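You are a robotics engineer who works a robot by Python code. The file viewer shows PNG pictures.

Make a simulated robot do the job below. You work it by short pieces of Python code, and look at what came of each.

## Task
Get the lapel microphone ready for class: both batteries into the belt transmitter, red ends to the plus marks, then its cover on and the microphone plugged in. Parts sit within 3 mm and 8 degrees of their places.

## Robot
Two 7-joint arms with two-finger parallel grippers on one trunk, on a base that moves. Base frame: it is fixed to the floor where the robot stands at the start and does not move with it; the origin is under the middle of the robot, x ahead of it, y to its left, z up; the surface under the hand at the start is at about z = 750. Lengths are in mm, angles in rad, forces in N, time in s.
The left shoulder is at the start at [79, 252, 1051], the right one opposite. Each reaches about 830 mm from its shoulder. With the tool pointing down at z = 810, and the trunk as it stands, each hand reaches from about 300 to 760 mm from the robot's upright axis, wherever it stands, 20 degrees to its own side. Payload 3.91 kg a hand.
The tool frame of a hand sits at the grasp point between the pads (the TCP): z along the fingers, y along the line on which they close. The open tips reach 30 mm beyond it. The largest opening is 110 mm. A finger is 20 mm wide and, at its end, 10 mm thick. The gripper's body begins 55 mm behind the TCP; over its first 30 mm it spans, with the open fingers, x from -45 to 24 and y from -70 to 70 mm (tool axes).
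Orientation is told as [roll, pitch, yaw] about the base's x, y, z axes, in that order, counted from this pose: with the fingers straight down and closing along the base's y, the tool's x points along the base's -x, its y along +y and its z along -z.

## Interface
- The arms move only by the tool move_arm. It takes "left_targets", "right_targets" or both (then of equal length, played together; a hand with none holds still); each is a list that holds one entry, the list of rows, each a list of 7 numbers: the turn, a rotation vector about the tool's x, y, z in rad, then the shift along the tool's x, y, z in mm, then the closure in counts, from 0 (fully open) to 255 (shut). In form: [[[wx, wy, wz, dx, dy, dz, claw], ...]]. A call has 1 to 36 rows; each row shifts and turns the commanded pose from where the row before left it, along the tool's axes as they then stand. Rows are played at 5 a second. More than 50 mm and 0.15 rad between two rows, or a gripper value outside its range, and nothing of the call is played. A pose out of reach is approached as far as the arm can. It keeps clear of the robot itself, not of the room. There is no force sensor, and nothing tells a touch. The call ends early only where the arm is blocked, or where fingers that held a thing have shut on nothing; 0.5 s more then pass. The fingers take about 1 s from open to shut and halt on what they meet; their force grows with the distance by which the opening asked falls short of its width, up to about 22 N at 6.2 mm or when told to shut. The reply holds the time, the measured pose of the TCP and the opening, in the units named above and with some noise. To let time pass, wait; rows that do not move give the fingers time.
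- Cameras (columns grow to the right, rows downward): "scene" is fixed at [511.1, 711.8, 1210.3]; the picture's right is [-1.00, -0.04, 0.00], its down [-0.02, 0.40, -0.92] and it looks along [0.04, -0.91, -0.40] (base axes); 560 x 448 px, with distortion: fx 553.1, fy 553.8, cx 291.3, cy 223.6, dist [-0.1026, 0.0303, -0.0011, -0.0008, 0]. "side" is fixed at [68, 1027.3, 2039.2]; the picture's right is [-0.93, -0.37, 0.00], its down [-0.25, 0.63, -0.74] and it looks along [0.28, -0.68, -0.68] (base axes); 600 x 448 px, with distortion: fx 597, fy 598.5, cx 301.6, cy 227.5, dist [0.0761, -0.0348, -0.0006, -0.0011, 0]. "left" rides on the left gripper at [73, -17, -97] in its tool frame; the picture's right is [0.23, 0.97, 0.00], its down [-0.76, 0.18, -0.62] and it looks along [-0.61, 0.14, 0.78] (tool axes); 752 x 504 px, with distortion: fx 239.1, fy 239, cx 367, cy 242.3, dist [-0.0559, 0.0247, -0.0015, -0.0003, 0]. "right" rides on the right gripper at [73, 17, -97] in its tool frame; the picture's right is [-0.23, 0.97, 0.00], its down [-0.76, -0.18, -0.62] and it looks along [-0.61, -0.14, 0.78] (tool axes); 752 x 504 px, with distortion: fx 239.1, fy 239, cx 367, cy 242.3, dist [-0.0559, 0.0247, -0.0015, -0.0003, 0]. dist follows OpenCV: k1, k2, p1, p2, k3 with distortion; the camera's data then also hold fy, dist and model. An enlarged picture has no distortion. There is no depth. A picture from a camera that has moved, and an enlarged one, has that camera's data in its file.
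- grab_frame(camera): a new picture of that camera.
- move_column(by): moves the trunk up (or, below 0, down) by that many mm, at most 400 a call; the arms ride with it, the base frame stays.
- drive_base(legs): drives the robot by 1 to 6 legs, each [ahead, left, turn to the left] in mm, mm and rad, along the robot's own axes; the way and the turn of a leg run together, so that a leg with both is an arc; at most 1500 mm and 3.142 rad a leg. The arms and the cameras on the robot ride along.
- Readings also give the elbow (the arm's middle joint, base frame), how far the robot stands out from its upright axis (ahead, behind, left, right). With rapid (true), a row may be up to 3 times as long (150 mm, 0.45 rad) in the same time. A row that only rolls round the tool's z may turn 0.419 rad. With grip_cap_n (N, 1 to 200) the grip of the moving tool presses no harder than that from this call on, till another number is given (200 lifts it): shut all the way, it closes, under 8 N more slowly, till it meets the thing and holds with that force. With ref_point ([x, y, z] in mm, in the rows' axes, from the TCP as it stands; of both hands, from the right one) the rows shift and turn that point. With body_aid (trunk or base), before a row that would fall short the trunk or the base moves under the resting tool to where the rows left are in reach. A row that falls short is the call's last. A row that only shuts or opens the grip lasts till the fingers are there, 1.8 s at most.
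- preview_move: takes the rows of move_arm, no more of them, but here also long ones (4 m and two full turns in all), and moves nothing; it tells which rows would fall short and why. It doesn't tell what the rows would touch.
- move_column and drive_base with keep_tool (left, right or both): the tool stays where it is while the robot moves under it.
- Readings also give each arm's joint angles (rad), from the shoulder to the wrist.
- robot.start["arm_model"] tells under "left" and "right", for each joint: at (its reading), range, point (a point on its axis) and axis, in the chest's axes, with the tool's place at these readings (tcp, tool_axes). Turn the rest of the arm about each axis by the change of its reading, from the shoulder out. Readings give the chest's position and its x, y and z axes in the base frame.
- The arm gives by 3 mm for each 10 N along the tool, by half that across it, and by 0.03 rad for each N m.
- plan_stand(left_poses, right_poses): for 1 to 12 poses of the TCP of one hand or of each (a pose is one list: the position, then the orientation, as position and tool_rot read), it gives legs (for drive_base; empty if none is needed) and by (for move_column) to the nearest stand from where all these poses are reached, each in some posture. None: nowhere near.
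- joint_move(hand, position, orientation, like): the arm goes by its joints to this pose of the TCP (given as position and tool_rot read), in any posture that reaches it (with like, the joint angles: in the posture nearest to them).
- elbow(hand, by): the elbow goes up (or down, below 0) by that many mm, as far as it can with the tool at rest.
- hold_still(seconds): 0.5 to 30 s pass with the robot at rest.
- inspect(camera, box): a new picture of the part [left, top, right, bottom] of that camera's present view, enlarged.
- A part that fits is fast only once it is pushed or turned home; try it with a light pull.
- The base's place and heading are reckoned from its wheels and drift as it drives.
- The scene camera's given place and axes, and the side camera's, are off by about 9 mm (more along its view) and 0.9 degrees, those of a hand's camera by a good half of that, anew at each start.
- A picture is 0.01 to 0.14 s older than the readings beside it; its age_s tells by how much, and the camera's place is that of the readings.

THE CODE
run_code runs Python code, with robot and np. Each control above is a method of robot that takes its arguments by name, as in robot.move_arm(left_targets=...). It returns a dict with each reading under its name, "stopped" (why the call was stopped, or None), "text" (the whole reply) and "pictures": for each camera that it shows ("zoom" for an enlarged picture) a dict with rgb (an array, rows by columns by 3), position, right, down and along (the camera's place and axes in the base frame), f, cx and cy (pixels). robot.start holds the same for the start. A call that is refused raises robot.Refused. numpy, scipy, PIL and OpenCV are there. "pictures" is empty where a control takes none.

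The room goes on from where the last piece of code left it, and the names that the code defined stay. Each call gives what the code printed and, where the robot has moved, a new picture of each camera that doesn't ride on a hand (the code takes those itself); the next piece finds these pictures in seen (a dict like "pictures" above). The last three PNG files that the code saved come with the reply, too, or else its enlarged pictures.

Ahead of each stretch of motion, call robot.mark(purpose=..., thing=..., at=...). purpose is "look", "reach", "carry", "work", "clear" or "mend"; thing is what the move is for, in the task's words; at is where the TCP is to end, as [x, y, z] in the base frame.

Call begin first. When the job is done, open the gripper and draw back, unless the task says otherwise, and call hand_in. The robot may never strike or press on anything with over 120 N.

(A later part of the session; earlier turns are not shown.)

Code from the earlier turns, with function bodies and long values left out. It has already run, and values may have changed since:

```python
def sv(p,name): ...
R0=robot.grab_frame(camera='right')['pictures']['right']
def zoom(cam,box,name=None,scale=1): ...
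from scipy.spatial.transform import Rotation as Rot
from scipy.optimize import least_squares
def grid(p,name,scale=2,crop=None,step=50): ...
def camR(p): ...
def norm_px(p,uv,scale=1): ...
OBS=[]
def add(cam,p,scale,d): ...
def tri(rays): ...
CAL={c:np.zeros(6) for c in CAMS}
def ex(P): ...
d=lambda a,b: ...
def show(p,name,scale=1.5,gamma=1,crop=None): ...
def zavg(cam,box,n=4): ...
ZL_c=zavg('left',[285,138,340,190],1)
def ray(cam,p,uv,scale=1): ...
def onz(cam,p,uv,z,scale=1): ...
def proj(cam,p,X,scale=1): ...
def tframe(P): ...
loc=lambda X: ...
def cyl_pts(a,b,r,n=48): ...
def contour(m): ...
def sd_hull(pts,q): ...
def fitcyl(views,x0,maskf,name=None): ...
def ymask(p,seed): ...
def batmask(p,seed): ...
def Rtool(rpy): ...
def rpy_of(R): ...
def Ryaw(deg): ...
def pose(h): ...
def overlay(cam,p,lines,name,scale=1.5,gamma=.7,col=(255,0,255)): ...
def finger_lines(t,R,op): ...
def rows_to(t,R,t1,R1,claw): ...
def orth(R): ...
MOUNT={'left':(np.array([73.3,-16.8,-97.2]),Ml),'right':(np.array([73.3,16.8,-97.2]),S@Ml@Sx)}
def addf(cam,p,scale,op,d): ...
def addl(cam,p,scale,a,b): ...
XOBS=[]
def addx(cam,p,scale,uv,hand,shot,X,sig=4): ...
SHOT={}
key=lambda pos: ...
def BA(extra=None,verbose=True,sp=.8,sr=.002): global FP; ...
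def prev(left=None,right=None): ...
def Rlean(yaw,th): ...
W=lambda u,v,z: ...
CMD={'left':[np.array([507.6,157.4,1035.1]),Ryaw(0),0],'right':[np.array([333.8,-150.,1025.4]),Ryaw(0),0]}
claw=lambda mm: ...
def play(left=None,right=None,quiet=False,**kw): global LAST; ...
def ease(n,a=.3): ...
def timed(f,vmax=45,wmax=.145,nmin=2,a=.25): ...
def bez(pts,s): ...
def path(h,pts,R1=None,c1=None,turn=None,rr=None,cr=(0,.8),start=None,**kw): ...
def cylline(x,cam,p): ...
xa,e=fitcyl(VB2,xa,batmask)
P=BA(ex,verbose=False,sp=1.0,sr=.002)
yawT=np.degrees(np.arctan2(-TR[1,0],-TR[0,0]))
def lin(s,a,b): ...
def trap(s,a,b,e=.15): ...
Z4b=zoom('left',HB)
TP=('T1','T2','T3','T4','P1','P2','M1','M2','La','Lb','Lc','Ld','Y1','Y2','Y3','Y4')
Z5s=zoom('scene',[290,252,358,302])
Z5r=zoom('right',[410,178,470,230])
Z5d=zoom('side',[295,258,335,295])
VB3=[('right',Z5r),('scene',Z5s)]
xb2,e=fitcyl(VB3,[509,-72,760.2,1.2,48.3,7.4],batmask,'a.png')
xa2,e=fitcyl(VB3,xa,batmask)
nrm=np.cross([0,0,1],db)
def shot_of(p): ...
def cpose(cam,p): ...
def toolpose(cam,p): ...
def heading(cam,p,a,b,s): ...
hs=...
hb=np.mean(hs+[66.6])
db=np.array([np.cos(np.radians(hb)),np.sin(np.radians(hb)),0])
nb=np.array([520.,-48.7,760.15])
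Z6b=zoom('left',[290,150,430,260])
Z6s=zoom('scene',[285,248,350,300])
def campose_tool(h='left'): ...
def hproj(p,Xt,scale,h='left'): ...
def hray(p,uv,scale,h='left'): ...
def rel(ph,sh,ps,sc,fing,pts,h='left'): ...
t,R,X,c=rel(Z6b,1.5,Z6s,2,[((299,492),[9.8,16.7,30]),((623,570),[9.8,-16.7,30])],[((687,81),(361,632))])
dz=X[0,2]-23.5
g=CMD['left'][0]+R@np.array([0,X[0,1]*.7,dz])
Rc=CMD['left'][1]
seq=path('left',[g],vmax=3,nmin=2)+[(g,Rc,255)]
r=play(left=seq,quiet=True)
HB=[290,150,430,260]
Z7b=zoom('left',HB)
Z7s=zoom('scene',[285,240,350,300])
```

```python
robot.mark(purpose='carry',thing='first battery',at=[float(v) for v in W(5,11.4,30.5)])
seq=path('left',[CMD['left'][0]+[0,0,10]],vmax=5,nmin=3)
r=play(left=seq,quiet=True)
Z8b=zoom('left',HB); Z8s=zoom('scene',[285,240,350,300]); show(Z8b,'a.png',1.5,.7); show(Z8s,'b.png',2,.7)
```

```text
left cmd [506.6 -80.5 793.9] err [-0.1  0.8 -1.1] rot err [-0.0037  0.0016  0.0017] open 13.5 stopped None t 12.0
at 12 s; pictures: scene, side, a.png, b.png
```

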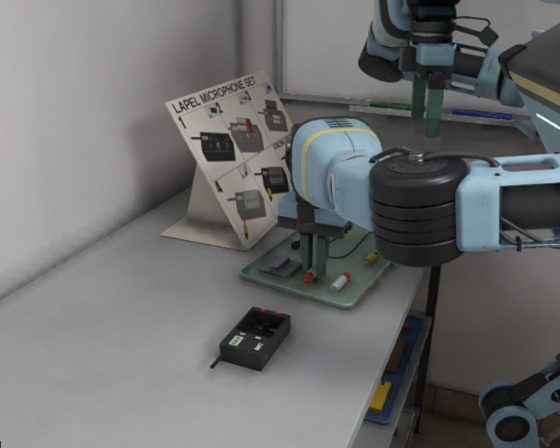

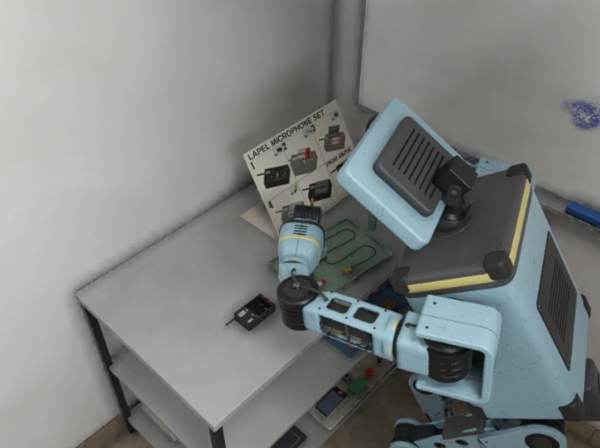

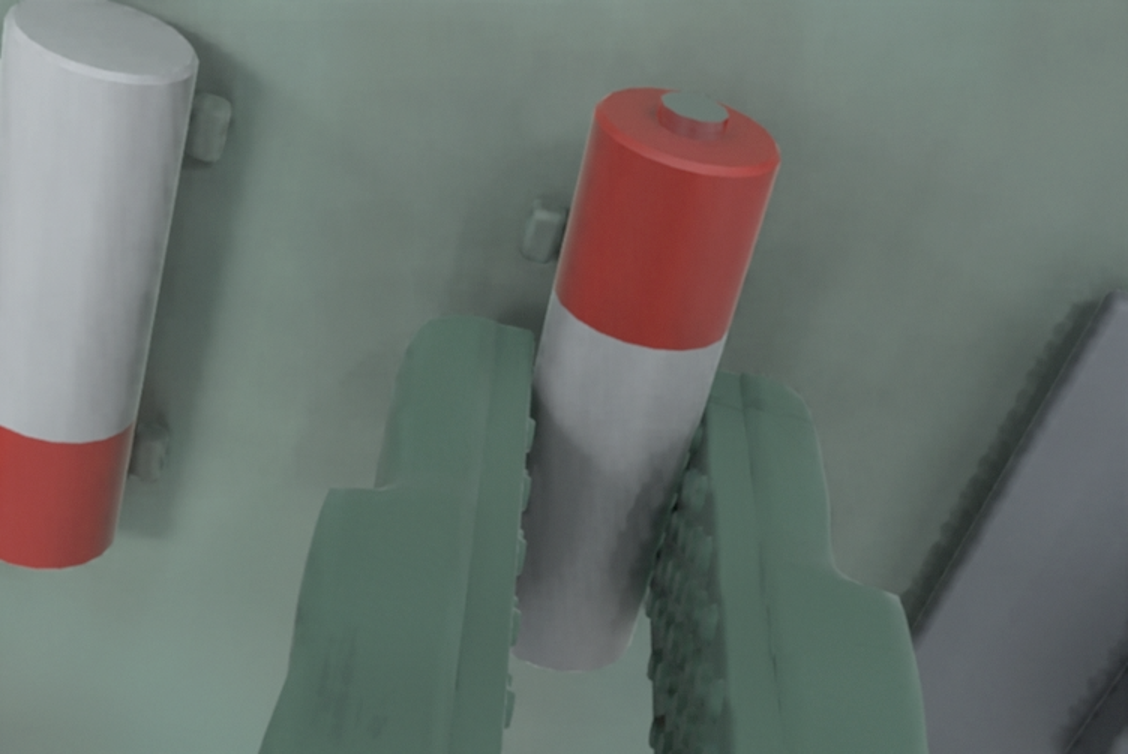

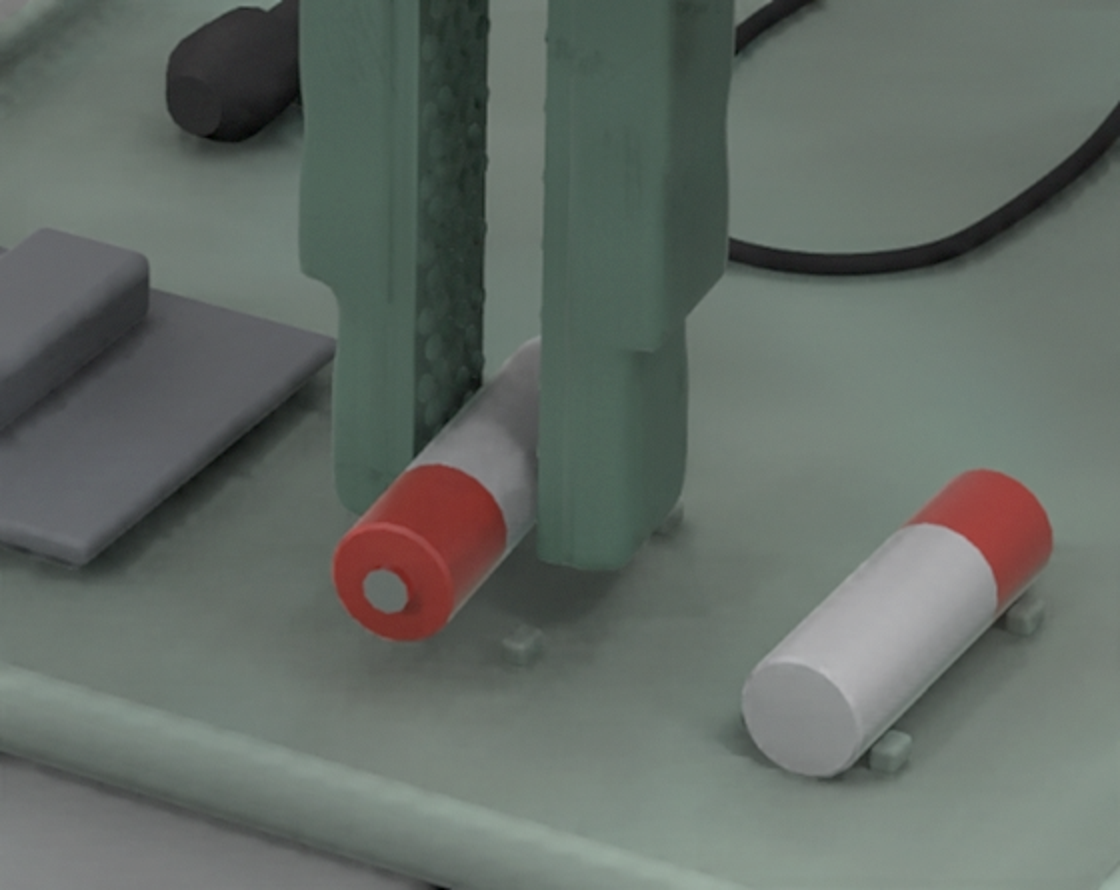

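```python
h1=W(4.5,7,39.5); c0=CMD['left'][0]
seq=path('left',[c0+[0,0,55],h1+[0,0,35],h1],Ryaw(yawT),turn=yawT-(hb-180),rr=(.05,.97),vmax=20,a=.12); print(len(seq))
robot.mark(purpose='carry',thing='first battery',at=[float(v) for v in W(4.5,7,20.5)])
r=play(left=seq)
L4=robot.grab_frame(camera='left')['pictures']['left']; print(toolpose('left',L4)[0],rpy_of(toolpose('left',L4)[1]))
TB=[270,130,490,290]
Z4b=zoom('left',HB); Z4t=zoom('left',TB); SB=[212,285,302,362]; Z4s=zoom('scene',SB)
show(Z4b,'a.png',1.5,.6); overlay('left',Z4t,[[P[k]] for k in TP],'b.png',1.5,.6); show(Z4s,'c.png',2,.6)
```

```text
26
left cmd [590.9  94.4 816.8] err [-0.5  1.  -0.5] rot err [-0.0047  0.0018  0.0047] open 13.5 stopped None t 17.6
time_s: 17.6
left_position: [590.4, 95.4, 816.3]
left_tool_rot: [0.0, 0.005, 1.213]
left_opening: 13.5
left_joint angles: [2.005, 0.349, -1.482, 1.354, 1.436, -1.578, 2.21]
left_elbow: [396.3, 338.6, 1005.5]
right_position: [333.3, -149.2, 1024.5]
right_tool_rot: [-0.001, 0.002, 0.0]
right_opening: 109.7
right_joint angles: [2.197, 0.623, -0.997, 2.288, 2.026, -1.983, 1.773]
right_elbow: [361.6, -429.2, 1078.9]
left joints allow a turn about the tool's z of: [5.061, -0.698]
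trunk travel left (down, up): [-312.0, 203.0]
robot x, y, heading: [2.6, -4.3, -0.001]
stands out: [651.0, 314.0, 408.0, 502.0]
chest position: [61.5, 0.6, 1059.7]
chest axes: [[0.8388, 0.0, -0.5445], [0.0, 1.0, 0.0], [0.5445, 0.0, 0.8388]]
[590.14045522  95.98456139 815.5003125 ] [-0.00005169  0.00683621  1.20982459]
at 18 s; pictures: scene, side, a.png, b.png, c.png
```

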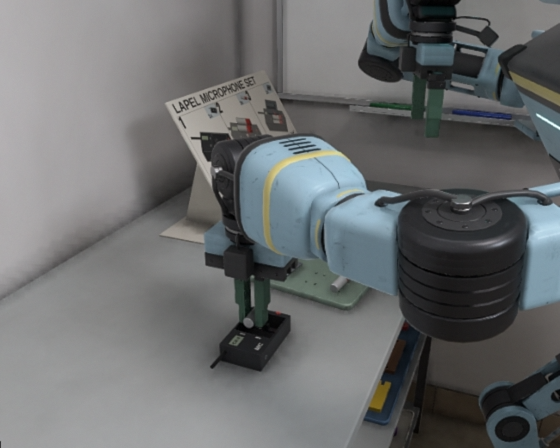

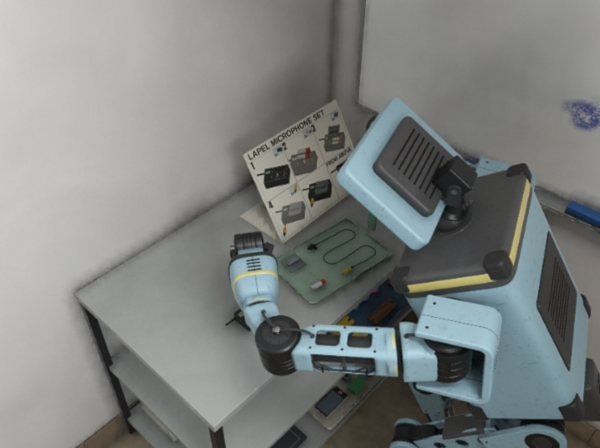

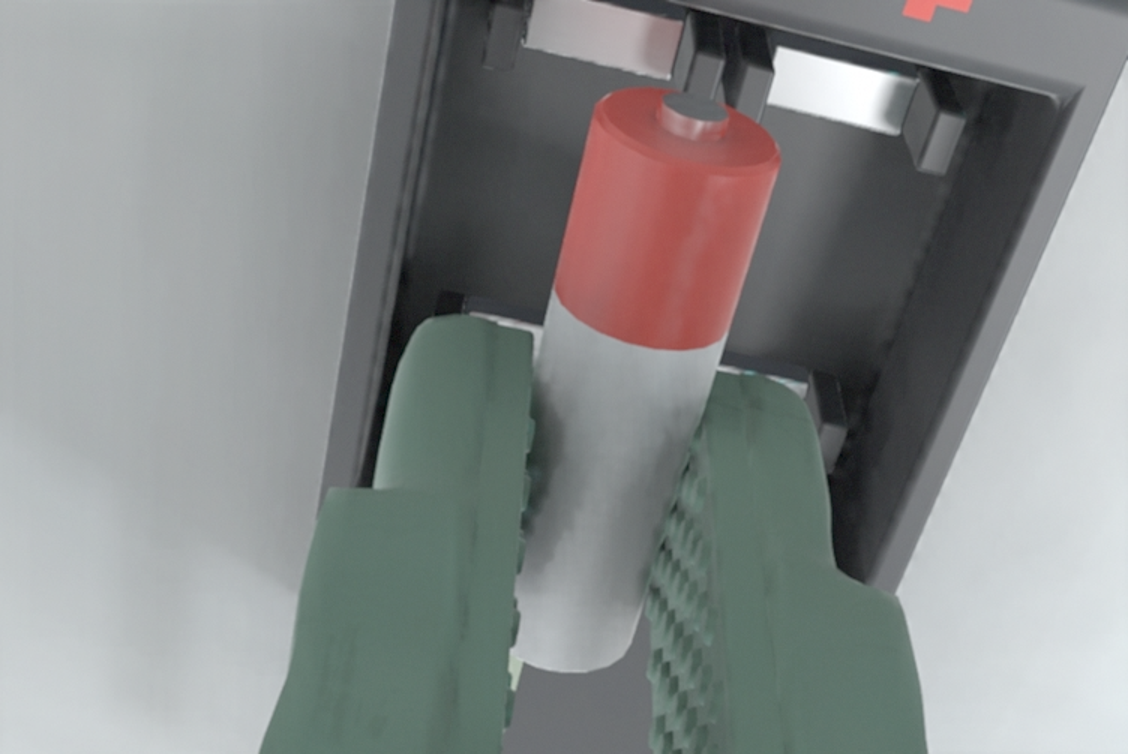

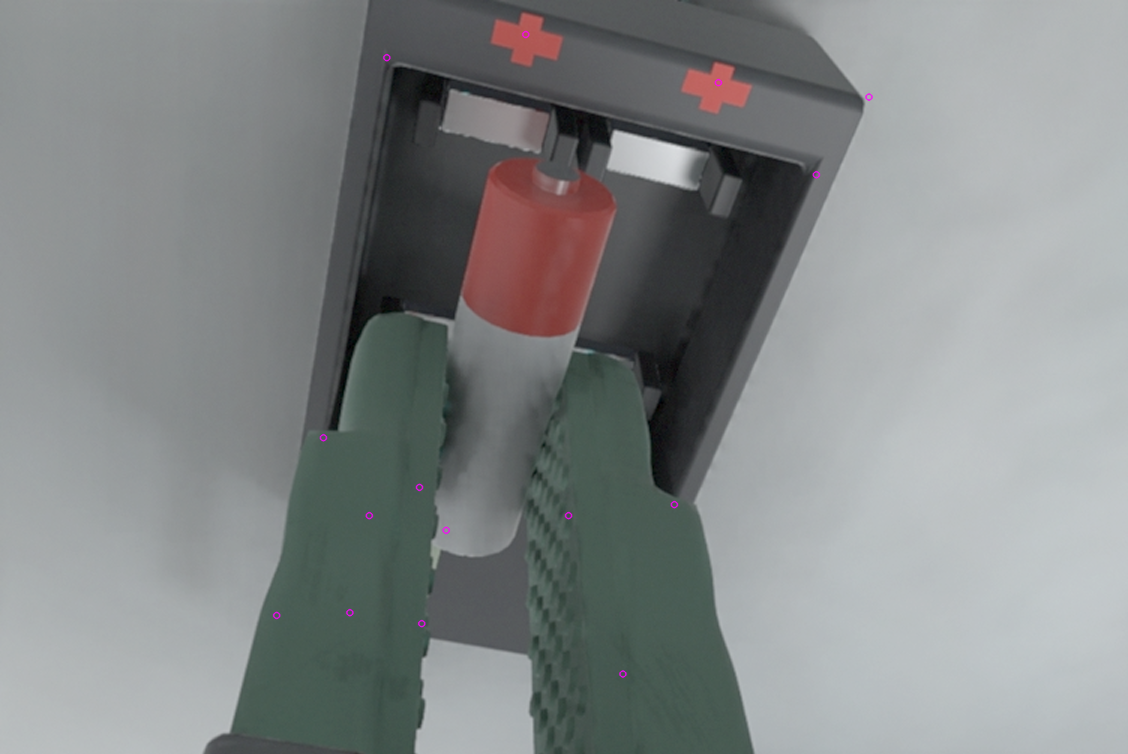

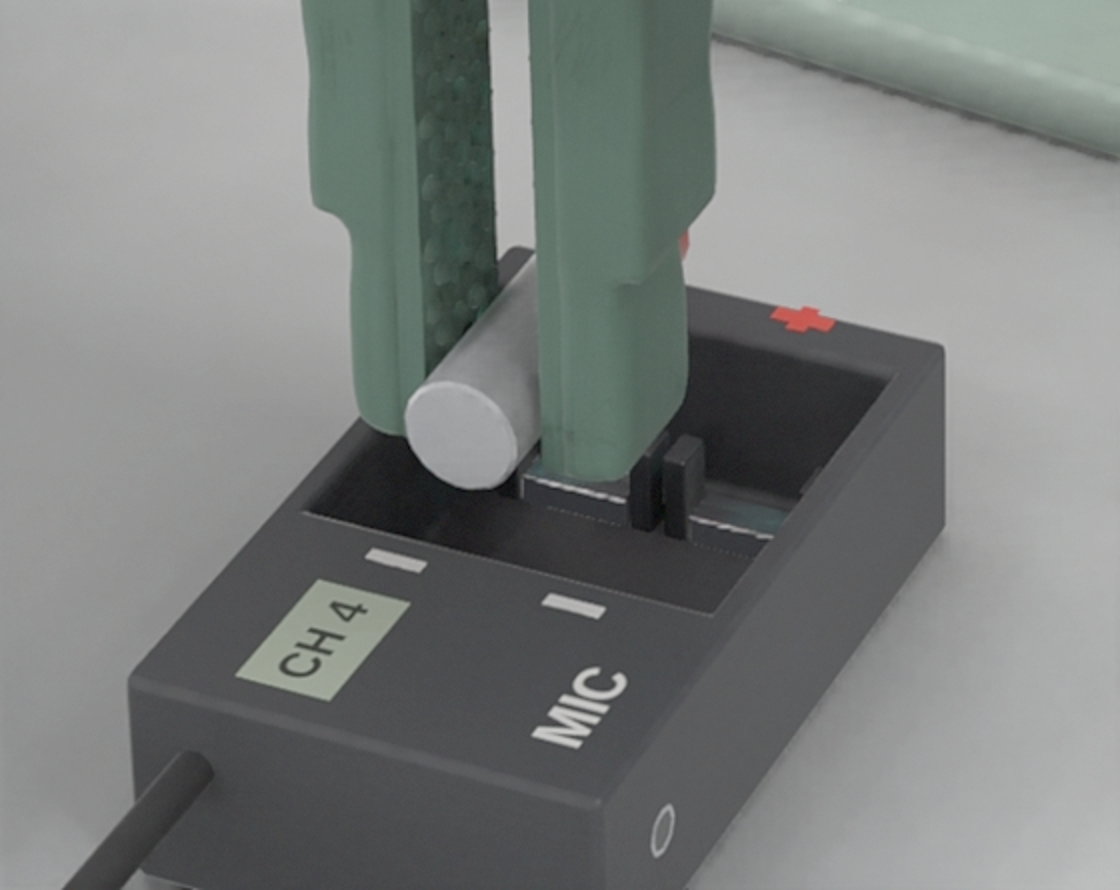

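```python
add('left',Z4t,1.5,dict(P1=(527,40),P2=(716,88)))
addx('scene',Z4s,2,(541,474),'left',L4,[-9.8,-7.5,30],2.5)
P=BA(ex,sp=1.0,sr=.002); To,TR=tframe(P); yawT=np.degrees(np.arctan2(-TR[1,0],-TR[0,0])); print(To,yawT,P['B1'][2],P['Bn'])
for k in ('Y1','Y2','Y3','Y4','P1','P2','M1','M2','J','T1','T3'): print(k,loc(P[k]))
t,R=toolpose('left',L4); print('tcp',loc(t),np.degrees(rpy_of(R)))
_,_,X,c=rel(Z8b,1.5,Z8s,2,[((538,561),[9.8,-7.5,30])],[((694,107),(384,591))]); print('nub in tool',X,c)
nubT=X[0]; print('nub',loc(t+R@nubT))
o,n=ray('scene',Z4s,(461,435),2); 
for zz in (23.3,23.8,24.3):
    k=(zz-(o-t)@R[:,2])/(n@R[:,2]); G=o+k*n; print('grey end',loc(G),R.T@(G-t))
print('plus wall',[loc(onz('left',Z4t,q,To[2]-.1,1.5)) for q in ((400,66),(600,115),(800,164))])
print('minus wall',[loc(onz('scene',Z4s,q,To[2]-.1,2)) for q in ((315,515),(500,560),(705,612))])
print('outer sides',[loc(onz('left',Z4t,q,To[2]-.6,1.5)) for q in ((365,20),(305,430),(855,130),(695,500))])
```

```text
cost 502.3 fp [-0.25 -0.05 -0.15]
[[ 1.6939 -3.0527 -0.0891  0.0008 -0.0016 -0.0002]
 [-1.4585  0.0766  5.0444  0.0001 -0.0078  0.0047]
 [-9.8378  3.8111 -9.9556 -0.0042  0.0104  0.0029]
 [ 0.963   0.5748  8.8081  0.002  -0.0061 -0.0042]]
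shot [434.6, 142.3, 1132.5] [ 0.1362 -0.7077  0.1744 -0.0011 -0.0008  0.0005]
shot [259.9, -132.7, 1121.5] [ 0.521  -0.3059  0.076  -0.0007 -0.0007 -0.0017]
shot [524.1, -5.6, 924.0] [ 0.2455 -0.4449  1.0252  0.0005  0.0007  0.0004]
shot [523.3, -7.5, 885.3] [ 0.9906 -0.1255 -0.6952  0.0001 -0.0005  0.    ]
shot [580.2, 22.1, 913.2] [-12.4942   2.0994  -0.3854   0.0005   0.0015   0.0001]
worst [('left', 'P2', 306.8), ('left', 'P1', 67.0), ('left', 'P2', 8.9), ('left', 'P1', 8.0), ('side', 'P1', 5.6), ('scene', 'P2', 5.5)]
fing [0.3 0.2 0.2 0.6 0.2 0.5 0.3 0.3 1.3 1.2] [-0.9 -0.8  0.2  0.4 -0.6  0.2 -0.3 -0.   0.4 -0.1 -0.  -1.   0.5 -0.  -0.3 -0.9  0.1  0.9  1.3 -0.1 -0.5 -0.1  0.   0.3 -0.1 -0.  -0.7 -0.7  0.1]
[586.75742469 100.44398349 777.54078295] 69.16122298977976 750.798486537658 [516.75523868 -58.57415003 761.18660371]
Y1 [ 39.4 -26.9   0.6]
Y2 [40.6 26.4 -0.1]
Y3 [-13.1  26.6   0. ]
Y4 [-12.7 -26.4   0.3]
P1 [ 48.5 -10.2  -0.3]
P2 [45.5 10.2  1.8]
M1 [-18.  -11.4   0.8]
M2 [-18.   11.6   0.9]
J [-35.  -30.4 -13.2]
T1 [ 49.3 -29.5   0.1]
T3 [-49.5  29.5  -0.1]
tcp [ 5.5 -7.8 37.6] [ 0.08567673  0.39598077 69.32350453]
nub in tool [[34.15631636  0.01954079 23.00247691]] 0.8771906790475654
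nub [39.8 -7.8 14.8]
grey end [-9.6  6.9 14.2] [-15.14370995 -14.79992898  23.3       ]
grey end [-8.9  7.2 13.7] [-14.49694754 -15.14235536  23.8       ]
grey end [-8.3  7.6 13.2] [-13.85018512 -15.48478173  24.3       ]
plus wall [array([42.3, 11.1, -0.1]), array([ 42.3, -12.9,  -0.1]), array([ 42.3, -38.3,  -0.1])]
minus wall [array([-12.4,  25.2,  -0.1]), array([-12. ,   1. ,  -0.1]), array([-12. , -25.3,  -0.1])]
outer sides [array([46.2, 15.9, -0.6]), array([-10.3,  15.7,  -0.6]), array([ 47.5, -43.3,  -0.6]), array([ -9.3, -43.1,  -0.6])]
at 18 s; pictures: none, as the robot has not moved
```

```python
del OBS[-2:]
add('left',Z4t,1.5,dict(P2=(527,40),P1=(716,88)))
P=BA(ex,sp=1.0,sr=.002); To,TR=tframe(P); yawT=np.degrees(np.arctan2(-TR[1,0],-TR[0,0])); print(To,yawT,P['B1'][2],P['Bn'])
for k in ('Y1','Y2','Y3','Y4','P1','P2','M1','M2','J','T1','T3'): print(k,loc(P[k]))
t,R=toolpose('left',L4); print('tcp',loc(t),np.degrees(rpy_of(R)))
_,_,X,c=rel(Z8b,1.5,Z8s,2,[((538,561),[9.8,-7.5,30])],[((694,107),(384,591))]); print('nub in tool',X,c)
nubT=X[0]; print('nub',loc(t+R@nubT))
o,n=ray('scene',Z4s,(461,435),2); 
for zz in (23,23.5,24):
    k=(zz-(o-t)@R[:,2])/(n@R[:,2]); G=o+k*n; print('grey end',loc(G),R.T@(G-t))
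print('plus wall',[loc(onz('left',Z4t,q,To[2]-.1,1.5)) for q in ((400,66),(600,115),(800,164))])
print('minus wall',[loc(onz('scene',Z4s,q,To[2]-.1,2)) for q in ((315,515),(500,560),(705,612))])
print('outer sides',[loc(onz('left',Z4t,q,To[2]-.6,1.5)) for q in ((365,20),(305,430),(855,130),(695,500))])
```

```text
cost 117.5 fp [-0.26 -0.09 -0.07]
[[  1.4733  -3.1912   0.1297   0.0005  -0.0005  -0.0005]
 [ -1.5758   0.0064   5.2059   0.      -0.0071   0.0048]
 [ -9.1743   2.7764 -10.5256  -0.0053   0.0102   0.0029]
 [  0.7736   0.4273   8.8002   0.0018  -0.0058  -0.004 ]]
shot [434.6, 142.3, 1132.5] [-0.4072 -0.3319  0.8242 -0.001  -0.0005 -0.0003]
shot [259.9, -132.7, 1121.5] [ 0.2525 -0.1269  0.0778 -0.0005 -0.0006 -0.0014]
shot [524.1, -5.6, 924.0] [-0.2068 -0.0402  1.3538  0.0007  0.0009  0.0003]
shot [523.3, -7.5, 885.3] [ 0.5443  0.1956 -0.4758  0.0002 -0.0002 -0.0001]
shot [580.2, 22.1, 913.2] [-0.3783  0.2271 -1.9592 -0.0004  0.0003  0.0014]
worst [('left', 'P2', 4.4), ('left', 'Y1', 2.9), ('scene', 'P2', 2.7), ('left', 'T2', 2.6), ('side', 'C1', 2.4), ('left', 'T1', 2.3)]
fing [0.5 0.3 0.4 0.5 0.2 0.4 0.3 0.4 0.9 1.4] [ -0.8  -0.7   0.3   0.6  -0.6   0.   -0.2  -0.    0.3  -0.2  -0.   -1.1   0.5  -0.   -0.4  -0.9   0.1   0.8   1.3  -0.1  -0.6  -0.    0.    0.1
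  -0.1  -0.  -41.8  -0.8  -2.9]
[586.20675907 100.97923071 778.07089468] 69.10502831131417 751.3084037689866 [516.21848201 -58.12379483 761.50512136]
Y1 [ 39.4 -26.9   0.6]
Y2 [40.5 26.5 -0.2]
Y3 [-13.1  26.6   0. ]
Y4 [-12.6 -26.4   0.3]
P1 [ 47.  -11.5   0.8]
P2 [46.8 11.2  0.9]
M1 [-18.  -11.4   0.9]
M2 [-18.   11.5   0.9]
J [-34.9 -30.4 -13.2]
T1 [ 49.3 -29.4   0.1]
T3 [-49.5  29.5  -0.1]
tcp [ 3.3  4.9 35.4] [ 0.00384851  0.41605768 69.40056119]
nub in tool [[34.18417683 -0.08533502 22.93944864]] 1.462808117864562
nub [37.6  5.2 12.8]
grey end [-7.2  8.1 12.4] [-10.60097017  -3.29403718  23.        ]
grey end [-6.6  8.5 11.9] [-9.95636593 -3.63382545 23.5       ]
grey end [-5.9  8.8 11.4] [-9.31176169 -3.97361372 24.        ]
plus wall [array([40.7, 24. , -0.1]), array([40.7,  0.4, -0.1]), array([ 40.8, -24.5,  -0.1])]
minus wall [array([-12.4,  25.2,  -0.1]), array([-12. ,   1. ,  -0.1]), array([-12. , -25.3,  -0.1])]
outer sides [array([44.5, 28.7, -0.6]), array([-11.1,  28.3,  -0.6]), array([ 45.9, -29.4,  -0.6]), array([ -9.9, -29.4,  -0.6])]
at 18 s; pictures: none, as the robot has not moved
```

```python
del XOBS[-1]
addx('scene',Z4s,2,(541,474),'left',L4,[-9.8,7.5,30],2.5)
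P=BA(ex,sp=1.0,sr=.002); To,TR=tframe(P); yawT=np.degrees(np.arctan2(-TR[1,0],-TR[0,0])); print(To,yawT,P['B1'][2],P['Bn'])
t,R=toolpose('left',L4); print('tcp',loc(t),np.degrees(rpy_of(R)),'cmd',loc(CMD['left'][0]))
_,_,X,c=rel(Z8b,1.5,Z8s,2,[((538,561),[9.8,-7.5,30])],[((694,107),(384,591))]); print('nub in tool',X,c)
nubT=X[0]; print('nub',loc(t+R@nubT))
o,n=ray('scene',Z4s,(461,435),2); 
for zz in (23,23.5,24):
    k=(zz-(o-t)@R[:,2])/(n@R[:,2]); G=o+k*n; print('grey end',loc(G),R.T@(G-t))
print('plus wall',[loc(onz('left',Z4t,q,To[2]-.1,1.5)) for q in ((400,66),(600,115),(800,164))])
print('minus wall',[loc(onz('scene',Z4s,q,To[2]-.1,2)) for q in ((315,515),(500,560),(705,612))])
print('outer sides',[loc(onz('left',Z4t,q,To[2]-.6,1.5)) for q in ((365,20),(305,430),(855,130),(695,500))])
print('seats',[loc(onz('left',Z4t,q,To[2]-18.1,1.5)) for q in ((449,88),(441,130),(612,130),(698,190))])
print('seats L0',[loc(onz('left',ZL_c,q,To[2]-18.1,1.5)) for q in ((413,209),(459,239),(695,385),(738,411))])
```

```text
cost 29.1 fp [-0.25 -0.04 -0.06]
[[  1.6225  -3.0982  -0.0349   0.001   -0.0011  -0.0006]
 [ -1.5605   0.122    5.1035   0.0007  -0.0072   0.0047]
 [ -8.4402   4.1595 -10.9052  -0.0045   0.0094   0.0016]
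 [  1.147    0.9768   7.9524   0.0018  -0.0061  -0.0058]]
shot [434.6, 142.3, 1132.5] [-0.5334 -0.0078  0.1567 -0.001  -0.0002  0.0009]
shot [259.9, -132.7, 1121.5] [ 0.264  -0.0758 -0.0956 -0.0005 -0.0003 -0.0014]
shot [524.1, -5.6, 924.0] [-0.3217  0.07    0.7482  0.0009  0.0011  0.0006]
shot [523.3, -7.5, 885.3] [ 0.3944  0.3661 -1.0461  0.0004 -0.0002 -0.0001]
shot [580.2, 22.1, 913.2] [ 0.0106 -0.4592  0.3032 -0.0002  0.     -0.0001]
worst [('left', 'Y1', 2.9), ('left', 'T2', 2.5), ('side', 'C1', 2.5), ('left', 'T1', 2.4), ('side', 'C2', 2.2), ('left', 'B1', 2.1)]
fing [0.4 0.3 0.5 0.7 0.2 0.4 0.3 0.4 1.3 1.3] [-1.  -0.8  0.2  0.5 -0.5 -0.  -0.4 -0.   0.4 -0.2 -0.  -1.   0.4  0.  -0.2 -1.   0.1  0.9  1.2 -0.1 -0.5 -0.1  0.   0.2 -0.1  0.   0.3  0.   0. ]
[585.90971689 101.32232709 777.24370108] 69.24976531929704 750.5361526418579 [516.11503951 -57.95948096 760.85008751]
tcp [ 3.9  6.  38.5] [-0.00498378  0.40110078 69.31232754] cmd [ 4.7  7.1 39.6]
nub in tool [[34.1888076  -0.01929164 23.03497538]] 1.1183791032436041
nub [38.3  6.1 15.8]
grey end [-11.2   6.   15.4] [-15.33669855  -0.00100822  23.        ]
grey end [-10.6   6.4  14.9] [-14.69156286  -0.3427456   23.5       ]
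grey end [-9.9  6.7 14.4] [-14.04642718  -0.68448298  24.        ]
plus wall [array([40.6, 25. , -0.1]), array([40.6,  0.8, -0.1]), array([ 40.5, -24.7,  -0.1])]
minus wall [array([-12.4,  25.2,  -0.1]), array([-12.1,   1. ,  -0.1]), array([-12. , -25.3,  -0.1])]
outer sides [array([44.5, 29.8, -0.6]), array([-12.4,  29.7,  -0.6]), array([ 45.8, -29.7,  -0.6]), array([-11.4, -29.5,  -0.6])]
seats [array([ 34.2,  18.6, -18.1]), array([ 28.5,  18.6, -18.1]), array([ 33.8,  -4.1, -18.1]), array([ 28.5, -18.4, -18.1])]
seats L0 [array([ 33.6,  -4.5, -18.1]), array([ 28.2,  -4.3, -18.1]), array([ -0.3,  -4.3, -18.1]), array([ -5.7,  -4.4, -18.1])]
at 18 s; pictures: none, as the robot has not moved
```

```python
D=lambda u,v,z: TR@np.array([u,v,z],float)
c0=CMD['left'][0]
seq=path('left',[c0+D(.4,.9,-5),c0+D(.4,.9,-18.2)],vmax=5); print(len(seq))
r=play(left=seq,quiet=True)
TB=[270,135,490,295]
Z9t=zoom('left',TB); Z9s=zoom('scene',SB); print(loc(toolpose('left',Z9t)[0]))
overlay('left',Z9t,[[P[k]] for k in ('P1','P2')],'a.png',1.5,.6); overlay('scene',Z9s,[[P[k]] for k in ('P1','M1','M2','Lb','Lc')],'b.png',2,.6);
```

```text
5
left cmd [591.6  93.7 798.6] err [ 0.4  1.5 -1.1] rot err [-0.005   0.0008  0.0007] open 13.5 stopped None t 18.9
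[ 4.1  8.3 21. ]
at 19 s; pictures: scene, side, a.png, b.png
```

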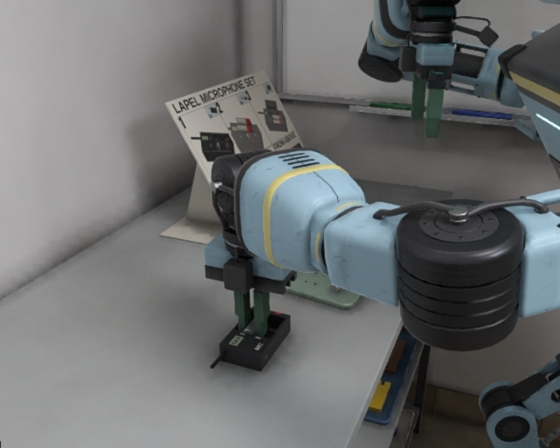

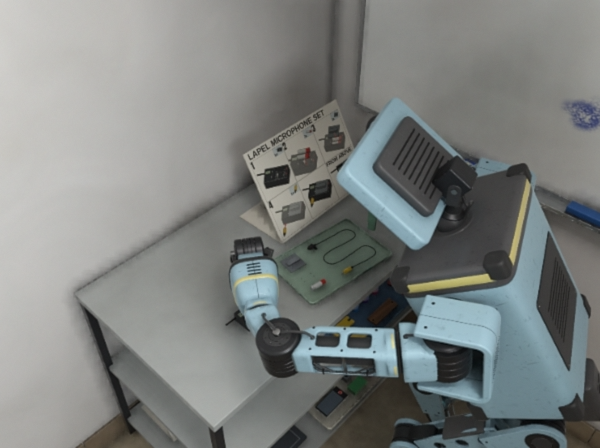

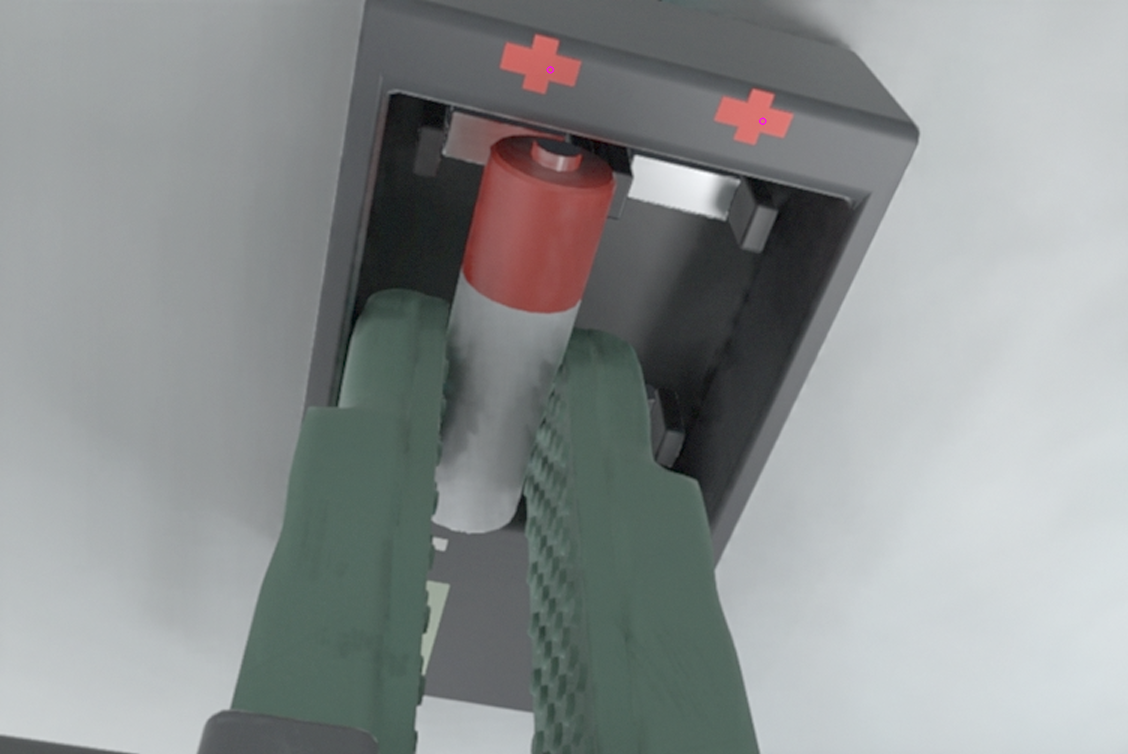

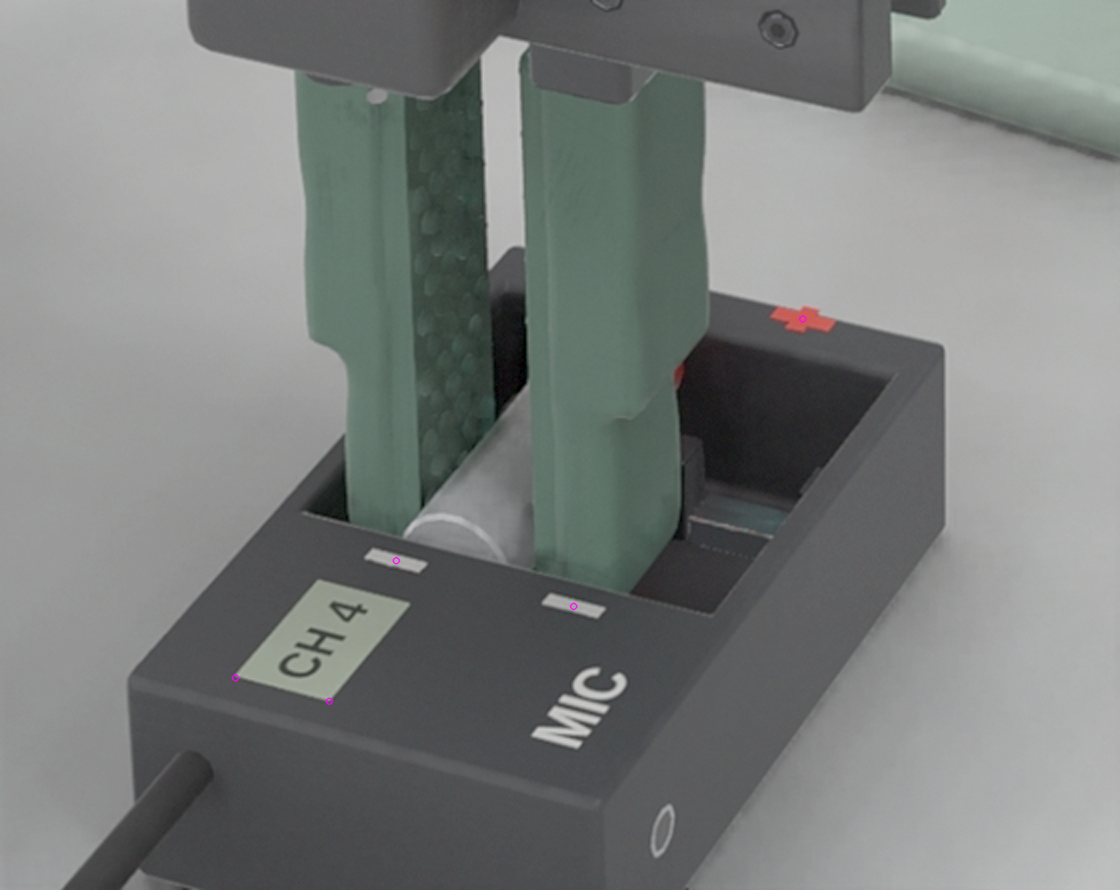

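```python
c0,Rc,_=CMD['left']
robot.mark(purpose='clear',thing='first battery',at=[float(v) for v in c0+D(0,0,14)])
seq=[(c0,Rc,214.)]+path('left',[c0+D(0,0,14)],start=[c0,Rc,214.],vmax=5)
r=play(left=seq,quiet=True)
Z10t=zoom('left',TB); Z10s=zoom('scene',SB); print(loc(toolpose('left',Z10t)[0]))
overlay('left',Z10t,[[P[k]] for k in ('P1','P2')],'a.png',1.5,.6); overlay('scene',Z10s,[[P[k]] for k in ('P1','M1','M2','Lb','Lc')],'b.png',2,.6);
```

```text
left cmd [591.6  93.7 812.6] err [-3.1  0.7 -1.1] rot err [-0.005   0.0008  0.0007] open 17.4 stopped None t 20.9
[ 4.2  7.4 34. ]
at 21 s; pictures: scene, side, a.png, b.png
```

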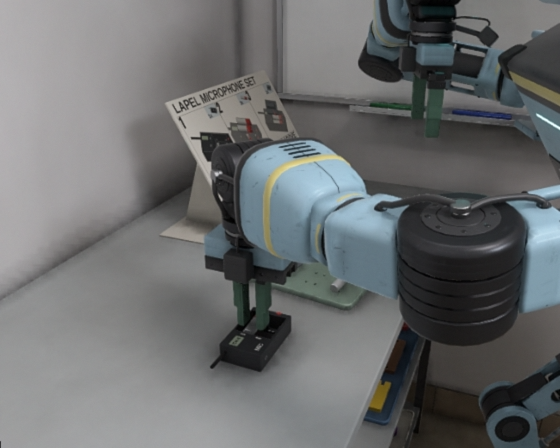

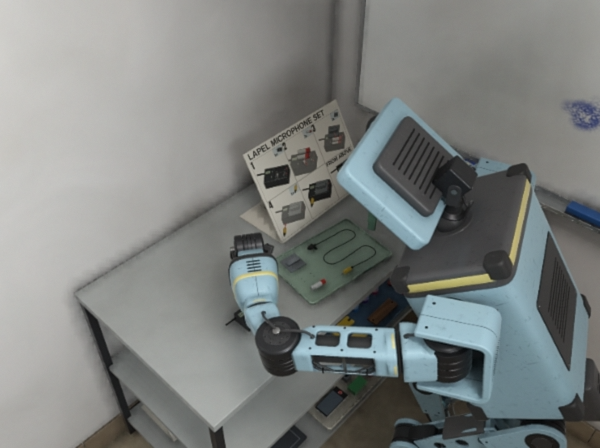

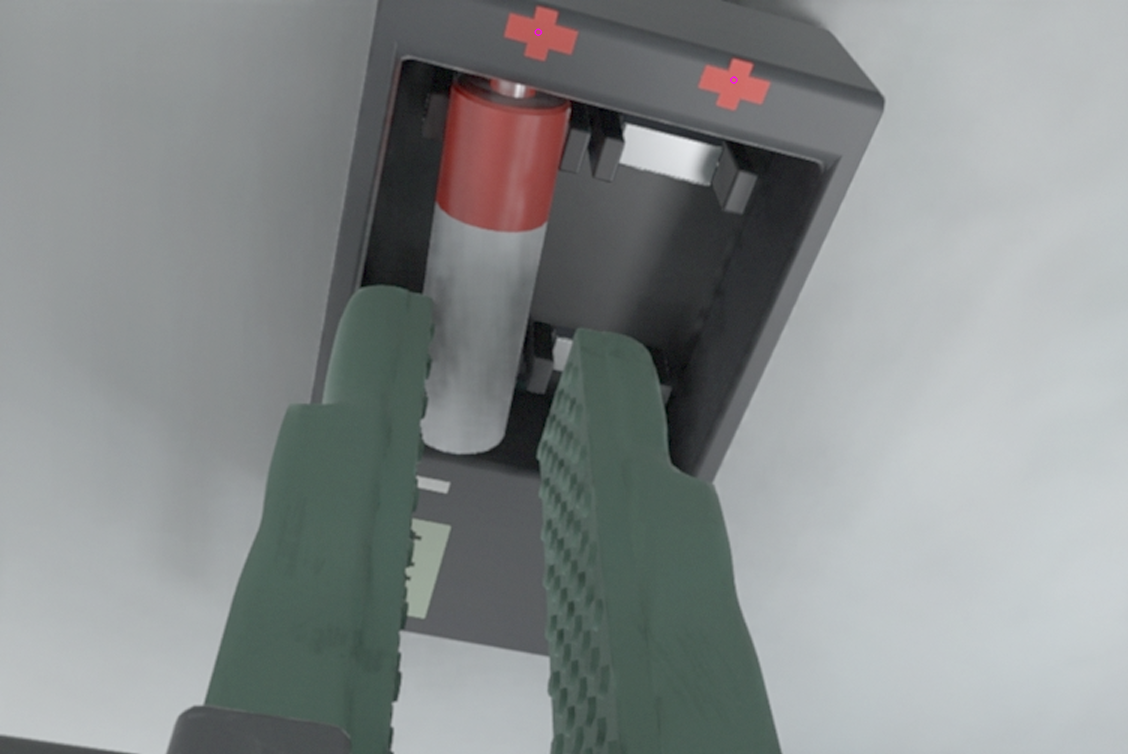

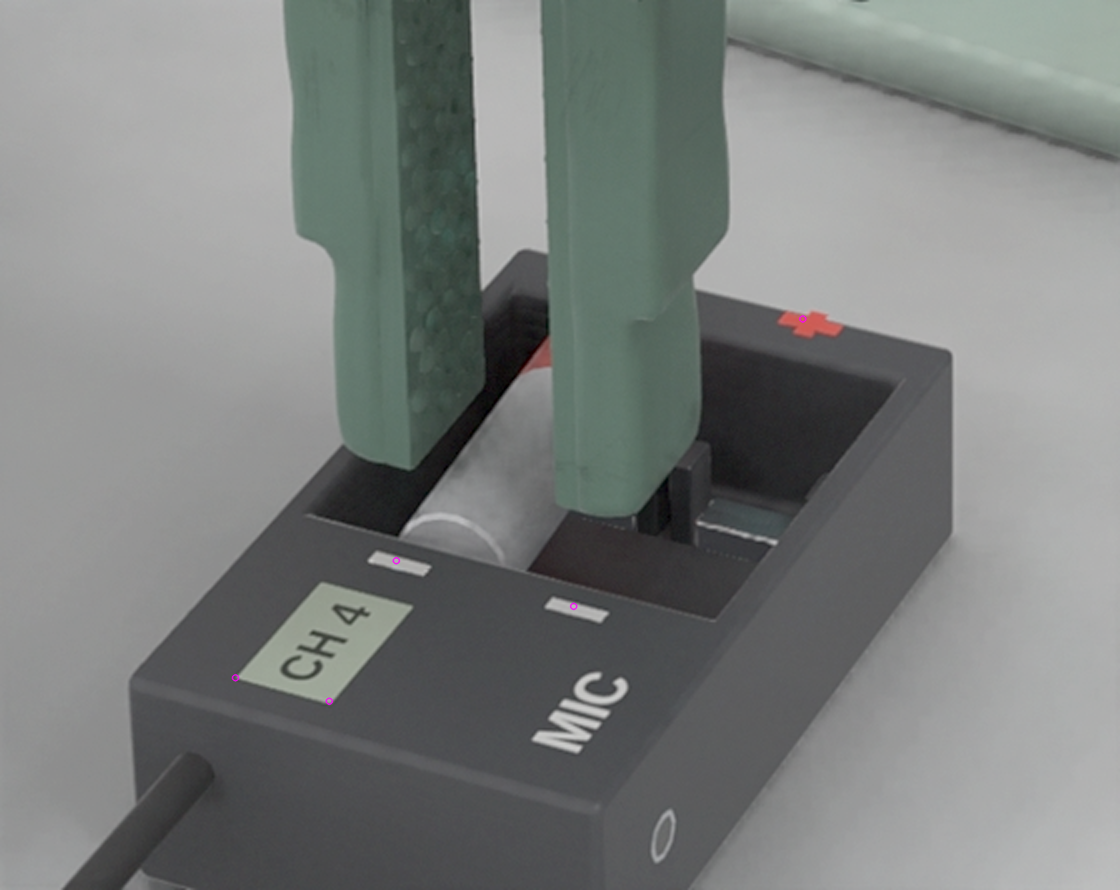

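```python
MODEL={k:(P[k]-To)@TR for k in TP+('J','B1','B4')}
def fitT(obs):
    global To,TR,yawT
    def fr(x): return np.array([x[0],x[1],To[2]]),Rot.from_rotvec([0,0,x[2]]).as_matrix()
    def res(x):
        o,R=fr(x); return np.concatenate([proj(c,p,o+R@MODEL[k],s)[0]-uv for c,p,s,d in obs for k,uv in d.items()])
    s=least_squares(res,[To[0],To[1],np.arctan2(TR[1,0],TR[0,0])]); To,TR=fr(s.x); yawT=np.degrees(np.arctan2(-TR[1,0],-TR[0,0])); print('transmitter',np.round(To,2),round(yawT,2),'rms',np.sqrt(np.mean(s.fun**2)).round(2))
print(To,yawT)
fitT([('scene',Z10s,2,dict(P1=(811,324),M1=(577,610),M2=(400,563),La=(413,606),Lb=(331,703),Lc=(237,679),Ld=(322,582),J=(664,836)))])
Z11t=zoom('left',[325,140,420,240]); Z11s=zoom('scene',[235,305,285,340])
def ring(c,ax,r,n=32):
    Q=cyl_pts(c,c+ax,r,n)[:n]; return np.r_[Q,Q[:1]]
def batlines(nub,grey):
    ax=(grey-nub)/np.linalg.norm(grey-nub); return [ring(nub+1.6*ax,ax,7.2),ring(nub+15.8*ax,ax,7.2),ring(grey,ax,7.0)]
BL=batlines(W(38.7,11.4,-10.9),W(-10.8,11.4,-10.9))
overlay('left',Z11t,BL,'a.png',1.5,.6); overlay('scene',Z11s,BL,'b.png',2,.6);
Z11d=zoom('side',[218,285,282,337]); show(Z11d,'c.png',1,.6)
```

```text
[585.90971689 101.32232709 777.24370108] 69.24976531929704
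transmitter [585.23 102.05 777.24] 68.6 rms 0.41
at 21 s; pictures: a.png, b.png, c.png
```

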